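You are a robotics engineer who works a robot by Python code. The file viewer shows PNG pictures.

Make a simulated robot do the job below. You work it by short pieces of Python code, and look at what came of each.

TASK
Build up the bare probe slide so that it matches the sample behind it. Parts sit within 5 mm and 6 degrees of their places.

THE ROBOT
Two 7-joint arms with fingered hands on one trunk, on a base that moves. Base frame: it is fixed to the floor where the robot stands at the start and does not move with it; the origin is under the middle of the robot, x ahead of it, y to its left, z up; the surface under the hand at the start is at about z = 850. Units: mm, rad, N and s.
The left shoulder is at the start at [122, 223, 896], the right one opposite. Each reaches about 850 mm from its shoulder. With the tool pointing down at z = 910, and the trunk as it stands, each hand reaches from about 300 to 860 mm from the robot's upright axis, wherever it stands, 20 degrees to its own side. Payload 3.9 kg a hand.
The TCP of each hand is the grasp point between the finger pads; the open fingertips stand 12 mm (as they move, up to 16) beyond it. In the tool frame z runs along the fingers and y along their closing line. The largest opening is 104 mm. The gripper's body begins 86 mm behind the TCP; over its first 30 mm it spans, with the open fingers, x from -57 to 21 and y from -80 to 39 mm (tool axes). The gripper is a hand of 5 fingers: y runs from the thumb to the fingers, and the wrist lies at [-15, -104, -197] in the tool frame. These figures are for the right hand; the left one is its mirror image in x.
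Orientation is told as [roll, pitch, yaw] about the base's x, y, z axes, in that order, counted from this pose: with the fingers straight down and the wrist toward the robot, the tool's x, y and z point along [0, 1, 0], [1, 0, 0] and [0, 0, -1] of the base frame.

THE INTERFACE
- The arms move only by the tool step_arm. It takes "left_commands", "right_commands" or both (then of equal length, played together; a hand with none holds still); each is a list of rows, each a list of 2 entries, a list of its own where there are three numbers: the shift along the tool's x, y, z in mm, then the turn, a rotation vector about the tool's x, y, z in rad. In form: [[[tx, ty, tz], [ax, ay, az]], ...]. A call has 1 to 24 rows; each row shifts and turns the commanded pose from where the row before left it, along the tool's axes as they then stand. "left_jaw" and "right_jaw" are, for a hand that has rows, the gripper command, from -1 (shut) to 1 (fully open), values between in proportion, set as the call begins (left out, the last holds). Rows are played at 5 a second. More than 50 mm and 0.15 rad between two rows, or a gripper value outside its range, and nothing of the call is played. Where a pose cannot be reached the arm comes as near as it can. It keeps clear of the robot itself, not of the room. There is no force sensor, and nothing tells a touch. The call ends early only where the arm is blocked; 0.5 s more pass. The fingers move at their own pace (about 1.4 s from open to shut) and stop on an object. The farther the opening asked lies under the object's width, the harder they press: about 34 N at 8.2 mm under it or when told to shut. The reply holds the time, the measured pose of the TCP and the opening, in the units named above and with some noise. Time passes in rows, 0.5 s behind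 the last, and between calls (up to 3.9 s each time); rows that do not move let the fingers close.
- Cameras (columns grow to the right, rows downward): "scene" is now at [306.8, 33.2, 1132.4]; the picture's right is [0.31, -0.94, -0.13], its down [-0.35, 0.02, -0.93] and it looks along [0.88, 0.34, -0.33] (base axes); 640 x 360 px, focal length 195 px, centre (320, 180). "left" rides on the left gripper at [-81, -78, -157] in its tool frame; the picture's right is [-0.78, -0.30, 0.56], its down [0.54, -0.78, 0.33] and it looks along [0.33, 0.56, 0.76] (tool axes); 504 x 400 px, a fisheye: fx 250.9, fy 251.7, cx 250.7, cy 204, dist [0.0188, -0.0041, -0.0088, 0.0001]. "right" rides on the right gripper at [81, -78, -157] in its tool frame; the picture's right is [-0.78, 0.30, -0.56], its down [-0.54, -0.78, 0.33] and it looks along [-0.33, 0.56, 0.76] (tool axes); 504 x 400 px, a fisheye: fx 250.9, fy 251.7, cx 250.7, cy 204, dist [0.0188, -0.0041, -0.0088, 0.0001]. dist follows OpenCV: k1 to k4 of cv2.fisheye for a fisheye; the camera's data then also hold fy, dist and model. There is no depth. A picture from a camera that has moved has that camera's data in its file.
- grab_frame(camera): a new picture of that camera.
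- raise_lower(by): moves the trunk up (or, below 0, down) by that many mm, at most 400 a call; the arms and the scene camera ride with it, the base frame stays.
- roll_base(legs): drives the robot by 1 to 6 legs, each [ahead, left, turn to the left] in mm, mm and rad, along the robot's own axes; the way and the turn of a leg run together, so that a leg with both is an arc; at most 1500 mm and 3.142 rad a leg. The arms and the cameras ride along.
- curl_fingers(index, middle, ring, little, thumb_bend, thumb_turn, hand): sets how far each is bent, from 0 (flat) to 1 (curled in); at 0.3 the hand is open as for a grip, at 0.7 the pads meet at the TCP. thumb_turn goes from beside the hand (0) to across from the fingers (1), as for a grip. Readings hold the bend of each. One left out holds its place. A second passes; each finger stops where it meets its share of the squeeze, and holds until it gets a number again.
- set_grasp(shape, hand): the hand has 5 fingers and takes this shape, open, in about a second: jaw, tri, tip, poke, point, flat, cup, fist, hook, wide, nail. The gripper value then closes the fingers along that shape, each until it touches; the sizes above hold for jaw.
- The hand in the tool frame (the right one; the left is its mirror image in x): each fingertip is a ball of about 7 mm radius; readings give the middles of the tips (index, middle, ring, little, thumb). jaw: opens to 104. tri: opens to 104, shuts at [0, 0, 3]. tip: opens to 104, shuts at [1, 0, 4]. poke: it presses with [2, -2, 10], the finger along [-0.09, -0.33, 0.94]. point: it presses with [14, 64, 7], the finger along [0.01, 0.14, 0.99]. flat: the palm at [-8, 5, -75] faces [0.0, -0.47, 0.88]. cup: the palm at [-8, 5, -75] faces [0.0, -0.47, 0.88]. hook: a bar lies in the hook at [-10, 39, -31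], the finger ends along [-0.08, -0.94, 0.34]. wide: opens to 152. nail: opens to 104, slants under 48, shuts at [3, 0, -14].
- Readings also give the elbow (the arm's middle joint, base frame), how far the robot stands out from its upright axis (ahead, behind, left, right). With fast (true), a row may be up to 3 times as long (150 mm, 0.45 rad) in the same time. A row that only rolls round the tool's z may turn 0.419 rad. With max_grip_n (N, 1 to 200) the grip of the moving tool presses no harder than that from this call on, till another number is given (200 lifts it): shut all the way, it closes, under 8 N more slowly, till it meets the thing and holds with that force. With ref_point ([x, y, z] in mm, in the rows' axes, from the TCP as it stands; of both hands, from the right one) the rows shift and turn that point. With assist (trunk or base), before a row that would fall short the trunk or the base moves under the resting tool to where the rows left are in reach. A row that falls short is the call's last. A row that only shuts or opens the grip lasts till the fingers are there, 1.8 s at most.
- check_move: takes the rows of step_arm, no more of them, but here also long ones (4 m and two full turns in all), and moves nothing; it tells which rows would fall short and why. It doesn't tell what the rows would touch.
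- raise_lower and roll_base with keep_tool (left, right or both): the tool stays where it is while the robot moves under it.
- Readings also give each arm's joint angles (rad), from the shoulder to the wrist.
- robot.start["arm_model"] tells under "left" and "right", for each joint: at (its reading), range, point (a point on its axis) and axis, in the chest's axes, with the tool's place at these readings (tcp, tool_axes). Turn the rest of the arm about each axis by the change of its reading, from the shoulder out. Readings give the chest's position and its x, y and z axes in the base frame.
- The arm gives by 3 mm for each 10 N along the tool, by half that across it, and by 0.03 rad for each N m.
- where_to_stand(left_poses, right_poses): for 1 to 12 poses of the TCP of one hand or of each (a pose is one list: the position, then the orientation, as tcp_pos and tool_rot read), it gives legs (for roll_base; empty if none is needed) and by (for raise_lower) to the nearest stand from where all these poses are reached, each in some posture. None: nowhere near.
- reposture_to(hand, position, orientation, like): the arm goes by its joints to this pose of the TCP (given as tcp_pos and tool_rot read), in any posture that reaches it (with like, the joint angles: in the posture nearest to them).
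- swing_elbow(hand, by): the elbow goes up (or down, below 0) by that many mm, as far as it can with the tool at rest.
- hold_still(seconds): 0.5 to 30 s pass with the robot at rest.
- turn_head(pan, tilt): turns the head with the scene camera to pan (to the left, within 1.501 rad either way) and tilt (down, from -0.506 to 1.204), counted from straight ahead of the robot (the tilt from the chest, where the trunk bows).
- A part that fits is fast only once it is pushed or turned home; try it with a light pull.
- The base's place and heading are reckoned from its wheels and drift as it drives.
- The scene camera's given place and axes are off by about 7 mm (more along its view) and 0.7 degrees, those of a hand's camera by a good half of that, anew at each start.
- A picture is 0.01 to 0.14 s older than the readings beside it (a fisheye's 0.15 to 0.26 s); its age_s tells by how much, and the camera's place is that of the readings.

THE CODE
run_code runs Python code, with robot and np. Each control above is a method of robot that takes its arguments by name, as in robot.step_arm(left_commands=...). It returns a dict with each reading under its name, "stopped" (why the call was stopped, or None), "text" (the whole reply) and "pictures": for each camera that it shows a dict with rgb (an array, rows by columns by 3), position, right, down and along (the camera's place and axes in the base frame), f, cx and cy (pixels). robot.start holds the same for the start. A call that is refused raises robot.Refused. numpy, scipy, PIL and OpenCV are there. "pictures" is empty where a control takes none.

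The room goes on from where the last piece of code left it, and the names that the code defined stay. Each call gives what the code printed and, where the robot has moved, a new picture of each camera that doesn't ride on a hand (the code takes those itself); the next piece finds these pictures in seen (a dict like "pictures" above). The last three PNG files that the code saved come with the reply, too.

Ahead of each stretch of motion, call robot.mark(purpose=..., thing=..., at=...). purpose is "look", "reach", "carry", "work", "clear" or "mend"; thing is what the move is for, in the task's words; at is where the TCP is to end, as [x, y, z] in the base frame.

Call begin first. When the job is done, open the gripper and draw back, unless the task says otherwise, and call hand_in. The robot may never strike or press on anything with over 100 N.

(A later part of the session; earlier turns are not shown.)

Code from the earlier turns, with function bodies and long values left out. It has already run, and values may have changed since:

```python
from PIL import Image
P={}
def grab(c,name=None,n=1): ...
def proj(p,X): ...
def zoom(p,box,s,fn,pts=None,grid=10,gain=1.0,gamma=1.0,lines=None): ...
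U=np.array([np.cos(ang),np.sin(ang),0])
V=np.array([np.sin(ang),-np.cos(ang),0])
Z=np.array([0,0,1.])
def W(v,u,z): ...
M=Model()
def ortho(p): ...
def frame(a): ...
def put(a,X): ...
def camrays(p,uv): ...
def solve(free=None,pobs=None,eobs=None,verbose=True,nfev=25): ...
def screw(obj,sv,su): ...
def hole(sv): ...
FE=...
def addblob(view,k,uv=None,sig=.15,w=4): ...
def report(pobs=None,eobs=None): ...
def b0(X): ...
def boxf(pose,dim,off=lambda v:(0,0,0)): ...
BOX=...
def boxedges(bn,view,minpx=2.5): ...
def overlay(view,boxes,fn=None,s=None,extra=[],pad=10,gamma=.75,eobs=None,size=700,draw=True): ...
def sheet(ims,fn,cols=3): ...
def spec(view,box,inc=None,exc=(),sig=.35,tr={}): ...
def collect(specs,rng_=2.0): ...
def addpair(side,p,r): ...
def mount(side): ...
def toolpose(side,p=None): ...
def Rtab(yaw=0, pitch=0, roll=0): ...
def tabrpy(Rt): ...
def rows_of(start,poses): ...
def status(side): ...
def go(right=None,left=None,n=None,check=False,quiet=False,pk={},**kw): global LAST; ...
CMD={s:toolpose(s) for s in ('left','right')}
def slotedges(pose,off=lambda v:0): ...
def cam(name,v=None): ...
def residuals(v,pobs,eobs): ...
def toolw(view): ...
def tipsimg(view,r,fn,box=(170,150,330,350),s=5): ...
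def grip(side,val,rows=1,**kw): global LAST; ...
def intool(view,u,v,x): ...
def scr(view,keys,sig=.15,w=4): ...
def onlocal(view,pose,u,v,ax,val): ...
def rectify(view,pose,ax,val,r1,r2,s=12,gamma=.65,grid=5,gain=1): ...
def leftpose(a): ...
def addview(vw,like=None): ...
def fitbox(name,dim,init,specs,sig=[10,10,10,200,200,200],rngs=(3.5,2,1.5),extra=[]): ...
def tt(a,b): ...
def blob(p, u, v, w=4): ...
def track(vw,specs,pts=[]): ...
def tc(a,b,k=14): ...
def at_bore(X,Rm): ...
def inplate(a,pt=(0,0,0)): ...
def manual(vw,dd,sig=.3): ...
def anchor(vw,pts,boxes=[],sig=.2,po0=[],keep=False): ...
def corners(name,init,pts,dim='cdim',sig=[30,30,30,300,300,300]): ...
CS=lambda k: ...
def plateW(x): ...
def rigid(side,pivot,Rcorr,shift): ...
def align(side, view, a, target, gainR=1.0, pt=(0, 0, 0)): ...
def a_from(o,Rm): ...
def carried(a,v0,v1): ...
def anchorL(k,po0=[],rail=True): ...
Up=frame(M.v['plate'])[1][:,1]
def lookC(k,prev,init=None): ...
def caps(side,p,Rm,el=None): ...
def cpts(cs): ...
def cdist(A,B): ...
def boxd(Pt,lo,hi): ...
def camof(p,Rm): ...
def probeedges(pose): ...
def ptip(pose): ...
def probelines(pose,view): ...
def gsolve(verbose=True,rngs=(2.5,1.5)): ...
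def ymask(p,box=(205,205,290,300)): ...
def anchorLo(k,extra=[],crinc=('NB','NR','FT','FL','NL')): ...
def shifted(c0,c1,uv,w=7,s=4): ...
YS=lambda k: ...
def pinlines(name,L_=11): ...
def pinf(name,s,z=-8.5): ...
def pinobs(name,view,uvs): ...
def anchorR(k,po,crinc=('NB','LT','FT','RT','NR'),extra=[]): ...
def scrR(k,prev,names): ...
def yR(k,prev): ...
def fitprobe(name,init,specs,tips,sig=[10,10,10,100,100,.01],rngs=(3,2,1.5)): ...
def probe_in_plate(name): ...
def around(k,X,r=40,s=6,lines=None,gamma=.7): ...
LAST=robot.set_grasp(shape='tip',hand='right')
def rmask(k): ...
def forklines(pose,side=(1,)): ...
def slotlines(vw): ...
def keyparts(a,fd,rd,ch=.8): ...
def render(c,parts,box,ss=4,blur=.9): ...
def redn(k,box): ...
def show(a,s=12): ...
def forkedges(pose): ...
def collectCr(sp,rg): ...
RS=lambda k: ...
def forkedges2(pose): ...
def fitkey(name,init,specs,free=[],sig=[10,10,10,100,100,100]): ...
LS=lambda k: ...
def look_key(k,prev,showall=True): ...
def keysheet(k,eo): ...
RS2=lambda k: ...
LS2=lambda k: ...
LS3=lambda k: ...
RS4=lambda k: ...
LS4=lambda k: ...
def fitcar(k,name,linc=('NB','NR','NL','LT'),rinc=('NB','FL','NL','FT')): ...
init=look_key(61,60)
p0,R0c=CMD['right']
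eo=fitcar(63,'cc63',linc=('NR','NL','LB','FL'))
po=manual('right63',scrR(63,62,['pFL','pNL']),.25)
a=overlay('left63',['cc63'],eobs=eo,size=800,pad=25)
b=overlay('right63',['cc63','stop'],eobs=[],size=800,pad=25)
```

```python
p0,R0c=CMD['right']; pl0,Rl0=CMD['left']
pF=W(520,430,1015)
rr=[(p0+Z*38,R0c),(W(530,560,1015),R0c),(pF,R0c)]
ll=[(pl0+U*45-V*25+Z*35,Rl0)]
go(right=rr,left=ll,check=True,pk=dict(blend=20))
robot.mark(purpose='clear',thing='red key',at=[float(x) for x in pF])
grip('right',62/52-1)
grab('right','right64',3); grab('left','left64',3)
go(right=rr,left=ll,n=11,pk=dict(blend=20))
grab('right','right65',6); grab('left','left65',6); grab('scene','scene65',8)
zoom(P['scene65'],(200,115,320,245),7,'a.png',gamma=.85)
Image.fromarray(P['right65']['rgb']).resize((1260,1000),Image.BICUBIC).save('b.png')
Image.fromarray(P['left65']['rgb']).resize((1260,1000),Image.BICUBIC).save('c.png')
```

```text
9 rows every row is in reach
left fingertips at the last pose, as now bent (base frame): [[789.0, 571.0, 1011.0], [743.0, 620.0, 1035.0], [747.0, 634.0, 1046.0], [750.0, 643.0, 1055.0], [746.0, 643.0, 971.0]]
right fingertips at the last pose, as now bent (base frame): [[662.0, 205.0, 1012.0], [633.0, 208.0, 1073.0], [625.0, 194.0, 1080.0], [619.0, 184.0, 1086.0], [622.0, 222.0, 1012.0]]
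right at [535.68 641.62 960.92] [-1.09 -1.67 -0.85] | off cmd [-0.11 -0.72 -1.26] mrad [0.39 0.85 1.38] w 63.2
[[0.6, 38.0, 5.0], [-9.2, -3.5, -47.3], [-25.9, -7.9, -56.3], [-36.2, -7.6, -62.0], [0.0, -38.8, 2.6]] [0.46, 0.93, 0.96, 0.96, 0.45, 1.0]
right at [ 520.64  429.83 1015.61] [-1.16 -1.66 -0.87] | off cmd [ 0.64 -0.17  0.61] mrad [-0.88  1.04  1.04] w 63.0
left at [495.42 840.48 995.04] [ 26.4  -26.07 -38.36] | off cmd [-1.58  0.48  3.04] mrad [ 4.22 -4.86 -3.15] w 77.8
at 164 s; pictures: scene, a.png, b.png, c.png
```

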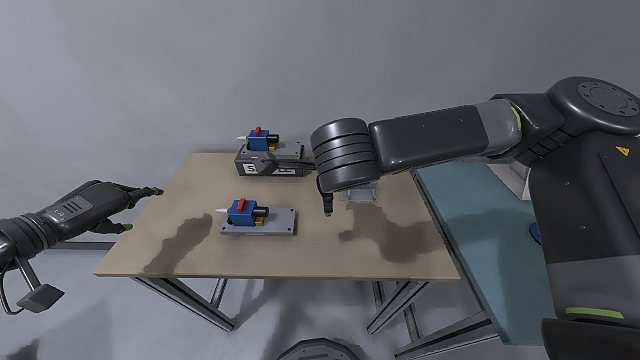

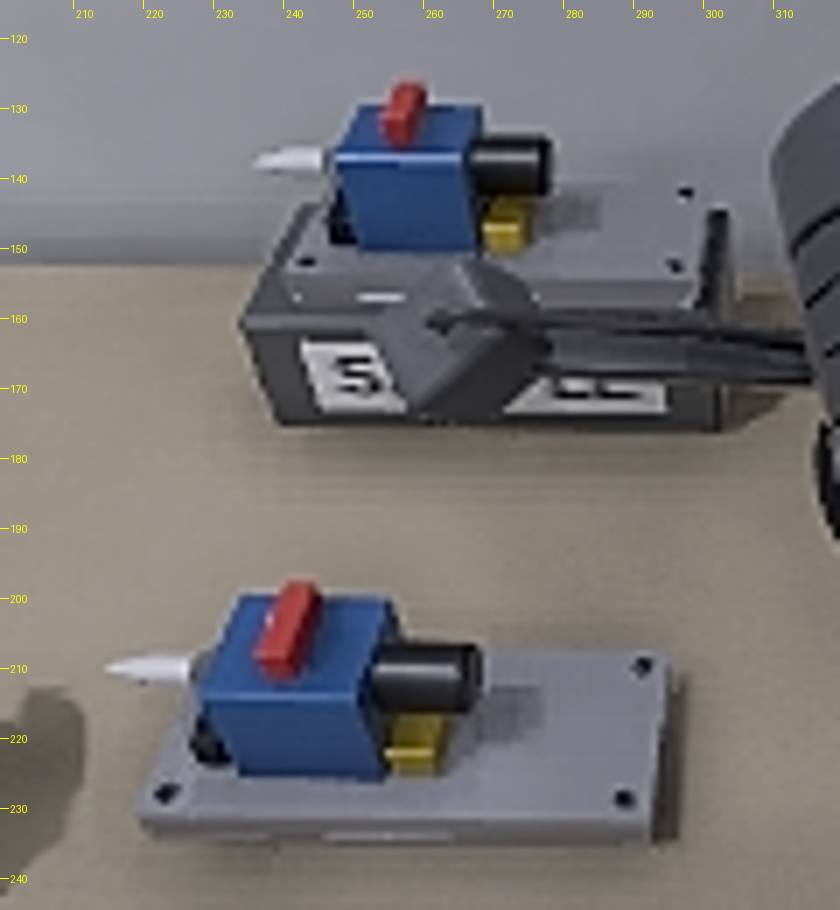

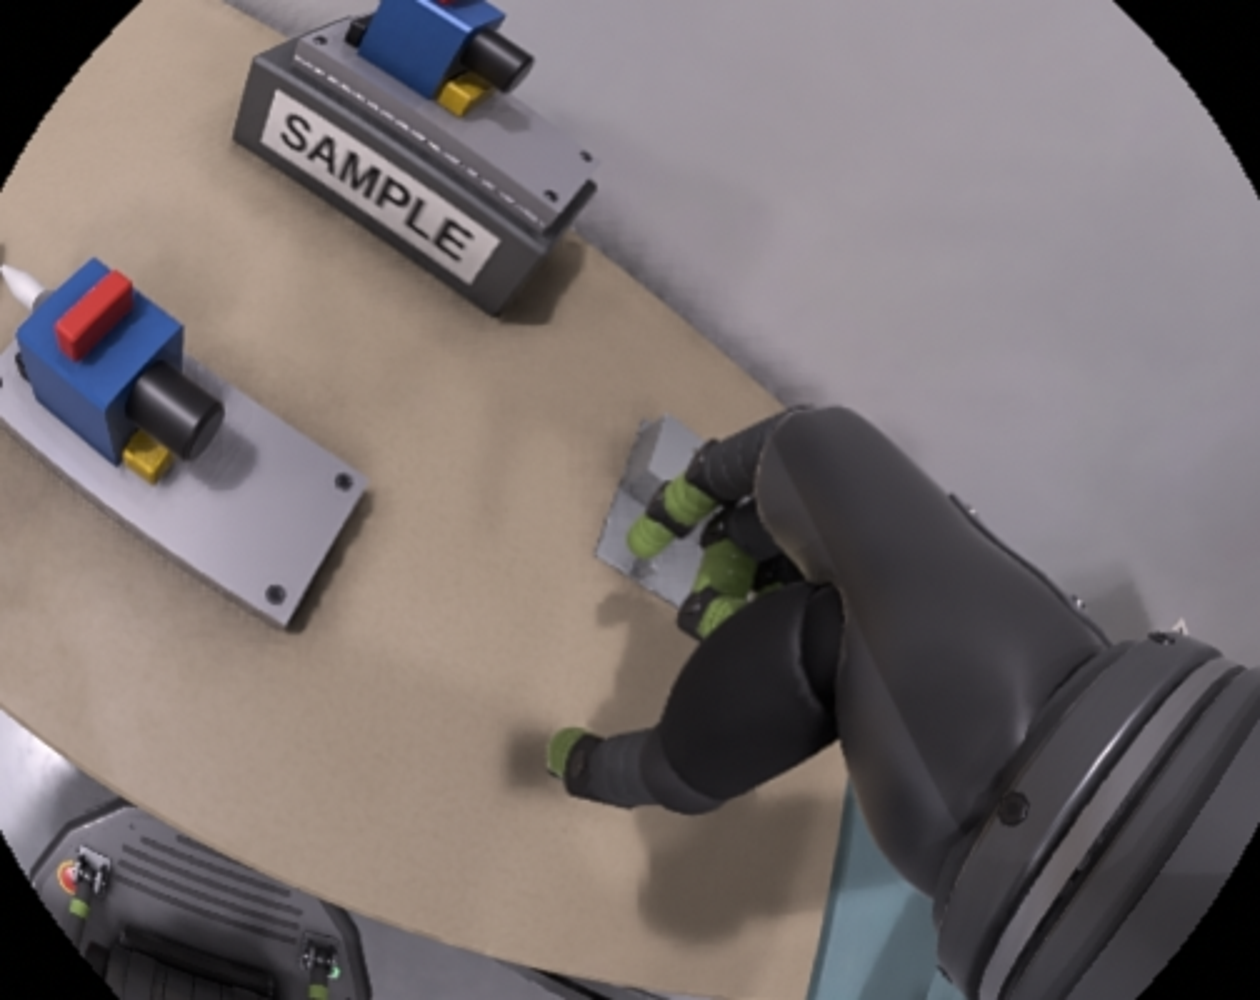

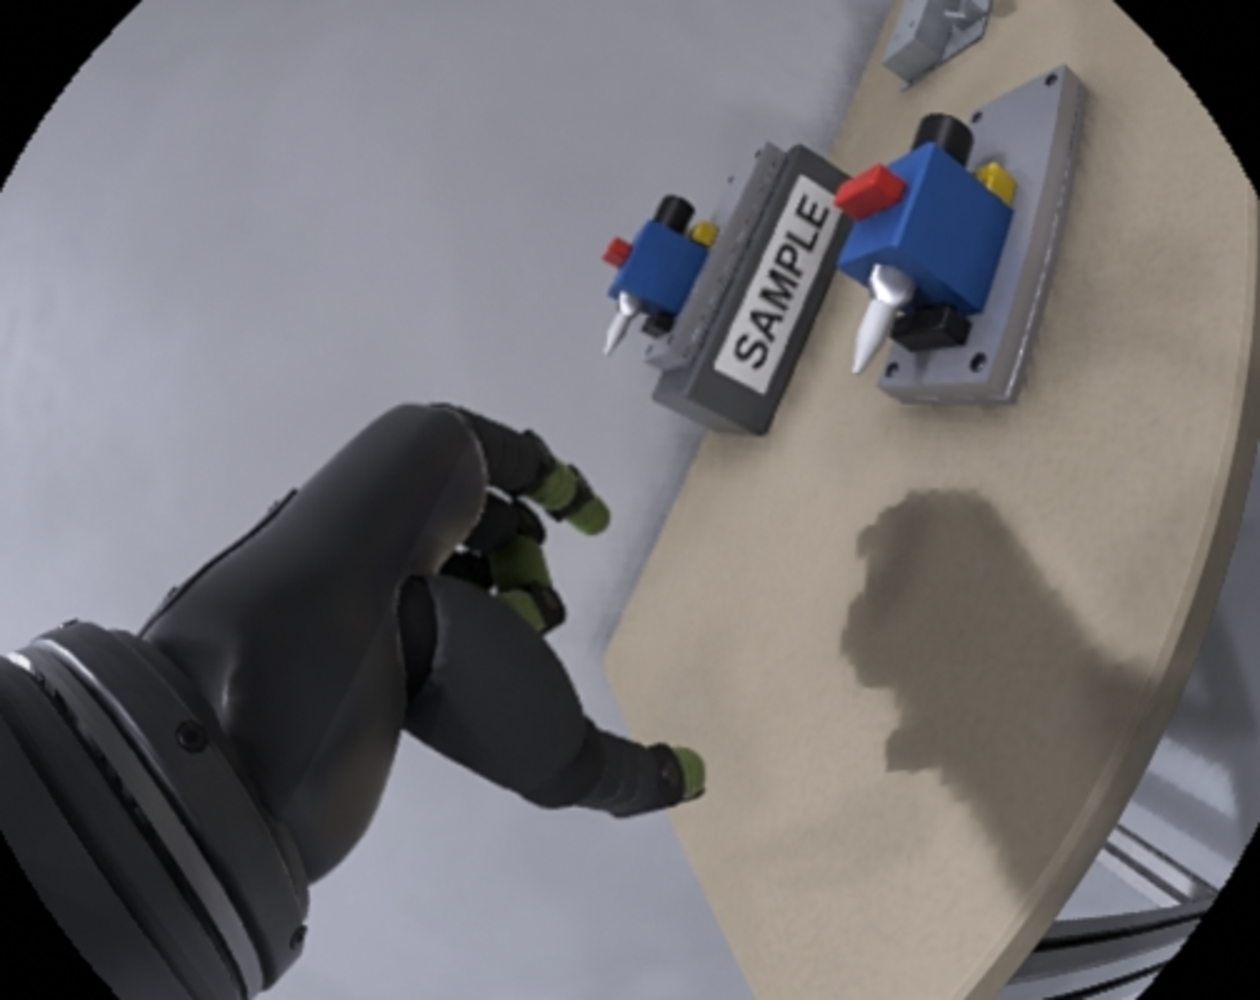

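```python
addview('left65','left63'); addview('right65'); addview('scene65')
print([k for k in FE.keys()])
def blobs(vw,names,w=4):
    out={}
    for n in names:
        uv=proj(cam(vw),FE[n](M.v))[0]
        try:
            b=blob(P[vw],*uv,w=w); out[n]=b[:2]; print(vw,n,uv.round(1),np.round(b[:2],1))
        except Exception as e: print(n,e)
    return out
anchor('left65',[],[('plate',('NT','LT'),{}),('stop',('NB','NL','LB'),{})],po0=manual('left65',blobs('left65',['pNR','pNL','pFL','pFR'],5),.3))
anchor('right65',[],[('plate',('NT','RT'),{})],po0=manual('right65',blobs('right65',['pNR','pFR'],6),.3))
anchor('scene65',[],[],po0=manual('scene65',blobs('scene65',['pNR','pNL','pFR'],3),.3))
eo1=fitbox('cF','cdim',M.v['cc63'].copy(),[('left65',('NR','NL','NB','FL','RT'),{'NL':(.35,.9),'NR':(.4,.9),'RT':(.05,.4)}),('right65',('NB','LT','FR','NR'),{'FR':(.65,.95),'NR':(.05,.4)})],sig=[2,4,2,20,20,20])
print('carriage',inplate(M.v['cF']))
kk=M.v['k61'].copy(); kk[1]-=3
M.add('kF',kk,[3,3,3,40,40,40]); BOX['kF']=boxf('kF','rdim')
for rg in (3,2,1.5):
    eo2=collectCr([(v,'kF',[n for n,(f,s) in boxedges('kF',v).items() if s],(),.3,{}) for v in('left65','right65')],rg); solve(['kF'],pobs=[],eobs=eo2,verbose=False,nfev=5)
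print('key',inplate(M.v['kF']),' sample key u,z',M.v['sloc'][0],M.v['cdim'][2]+M.v['sloc'][3])
print('yellow',inplate(M.v['yp']),'sample',M.v['sloc'][1:3])
q=M.v['q47'].copy(); q[:3]=M.v['plate'][:3]+np.array([0,34.5-28.2,34.2]); M.add('qS',q,[1]*6)
q=M.v['q47'].copy(); q[:3]=M.v['samp'][:3]+np.array([0,34.5-28.2,34.2]); q[3]=M.v['samp'][3]; M.add('qSS',q,[1]*6)
BOX['tcar']=boxf('plate','cdim',lambda v:(0,v['sloc'][0],0)); BOX['tyel']=boxf('plate','ydim',lambda v:(0,v['sloc'][1],v['sloc'][2])); BOX['tred']=boxf('plate','rdim',lambda v:(0,v['sloc'][0],v['cdim'][2]+v['sloc'][3]))
sheet([overlay(v,['tcar','tyel','tred'],extra=probelines('qS',v),eobs=[],size=620) for v in('left65','right65','scene65')],'a.png',3)
sheet([overlay(v,['scar','syel','sred'],extra=probelines('qSS',v),eobs=[],size=620) for v in('left65','right65','scene65')],'b.png',3)
```

```text
['pNR', 'pFR', 'pNL', 'pFL', 'hN', 'hF', 'sNR', 'sFR', 'sNL', 'sFL', 'tip', 'kN', 'kF']
left65 pNR [419.1  30.5] [419.9  31.4]
left65 pNL [389.2 143.9] [390.5 144.2]
left65 pFL [355. 147.] [356.2 147.1]
left65 pFR [389.6  45.8] [390.2  46.5]
left65 [ 0.12  2.   -1.92 -0.41  1.92 -1.11] rms 0.31 18
right65 pNR [109.5 238.2] [109.8 237.4]
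right65 pFR [136.7 193.3] [137.  192.3]
right65 [-0.34  0.7   0.08 -1.08 -0.27 -0.19] rms 0.1 4
scene65 pNR [289.  228.6] [288.9 228.8]
scene65 pNL [223.5 227.7] [223.4 227.8]
scene65 pFR [291.7 209.5] [291.3 209.7]
scene65 [ 0.26 -0.2  -0.11  0.41  0.54 -0.09] rms 0.1 6
carriage (array([-0.5 , 32.34,  0.06]), array([-0.12,  0.57, -0.99]))
key (array([-0.54, 31.99, 52.76]), array([-1.1 , -0.87, -1.31]))  sample key u,z 34.476731857215455 52.86062760910286
yellow (array([-0.16, -6.03,  0.64]), array([-0.25, -1.04, -0.24])) sample [-4.92  0.52]
at 164 s; pictures: a.png, b.png
```

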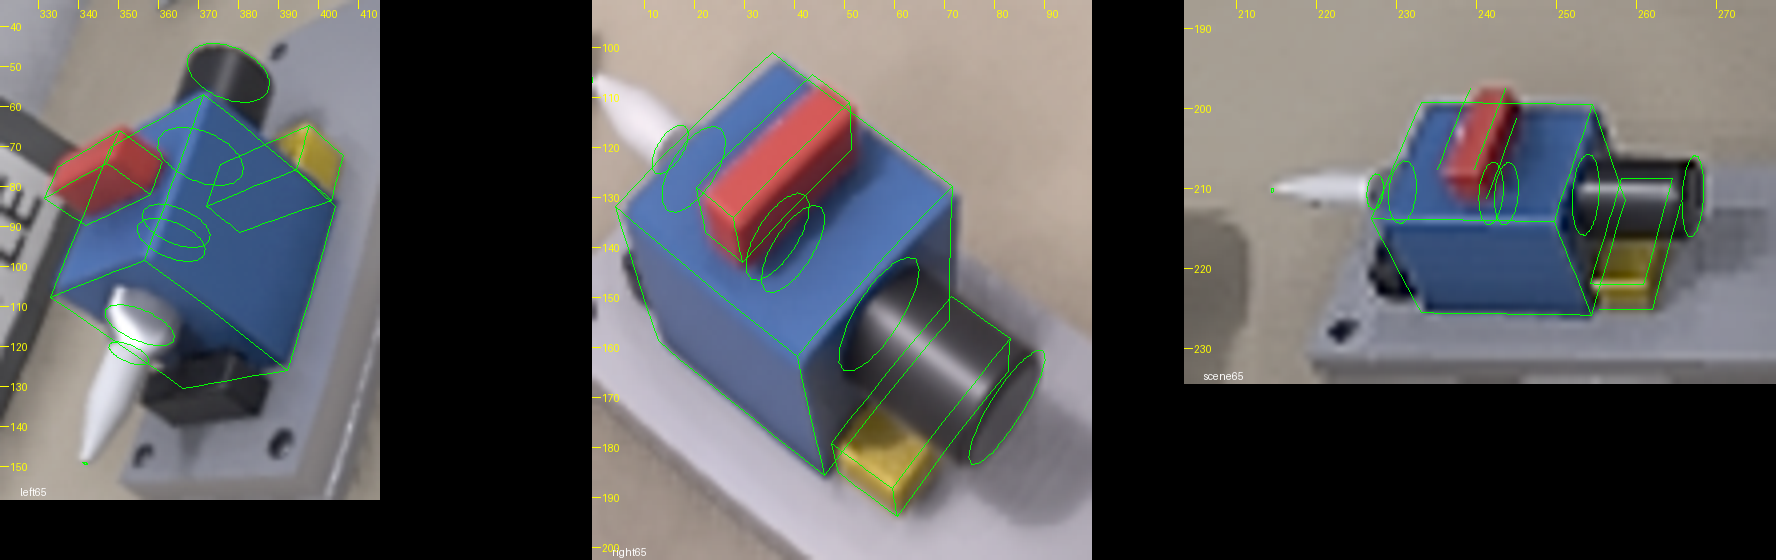

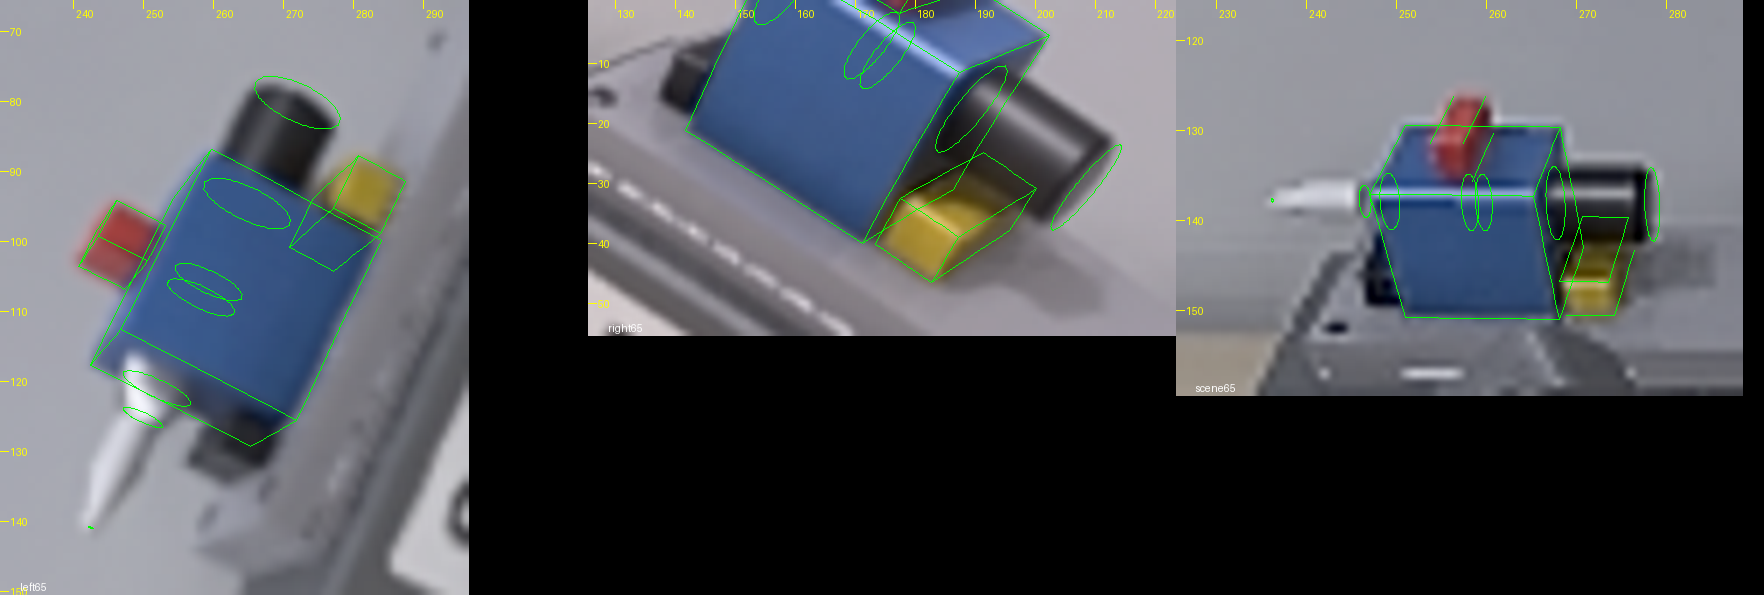

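Request:
hand_in()

```text
Handed in.
```

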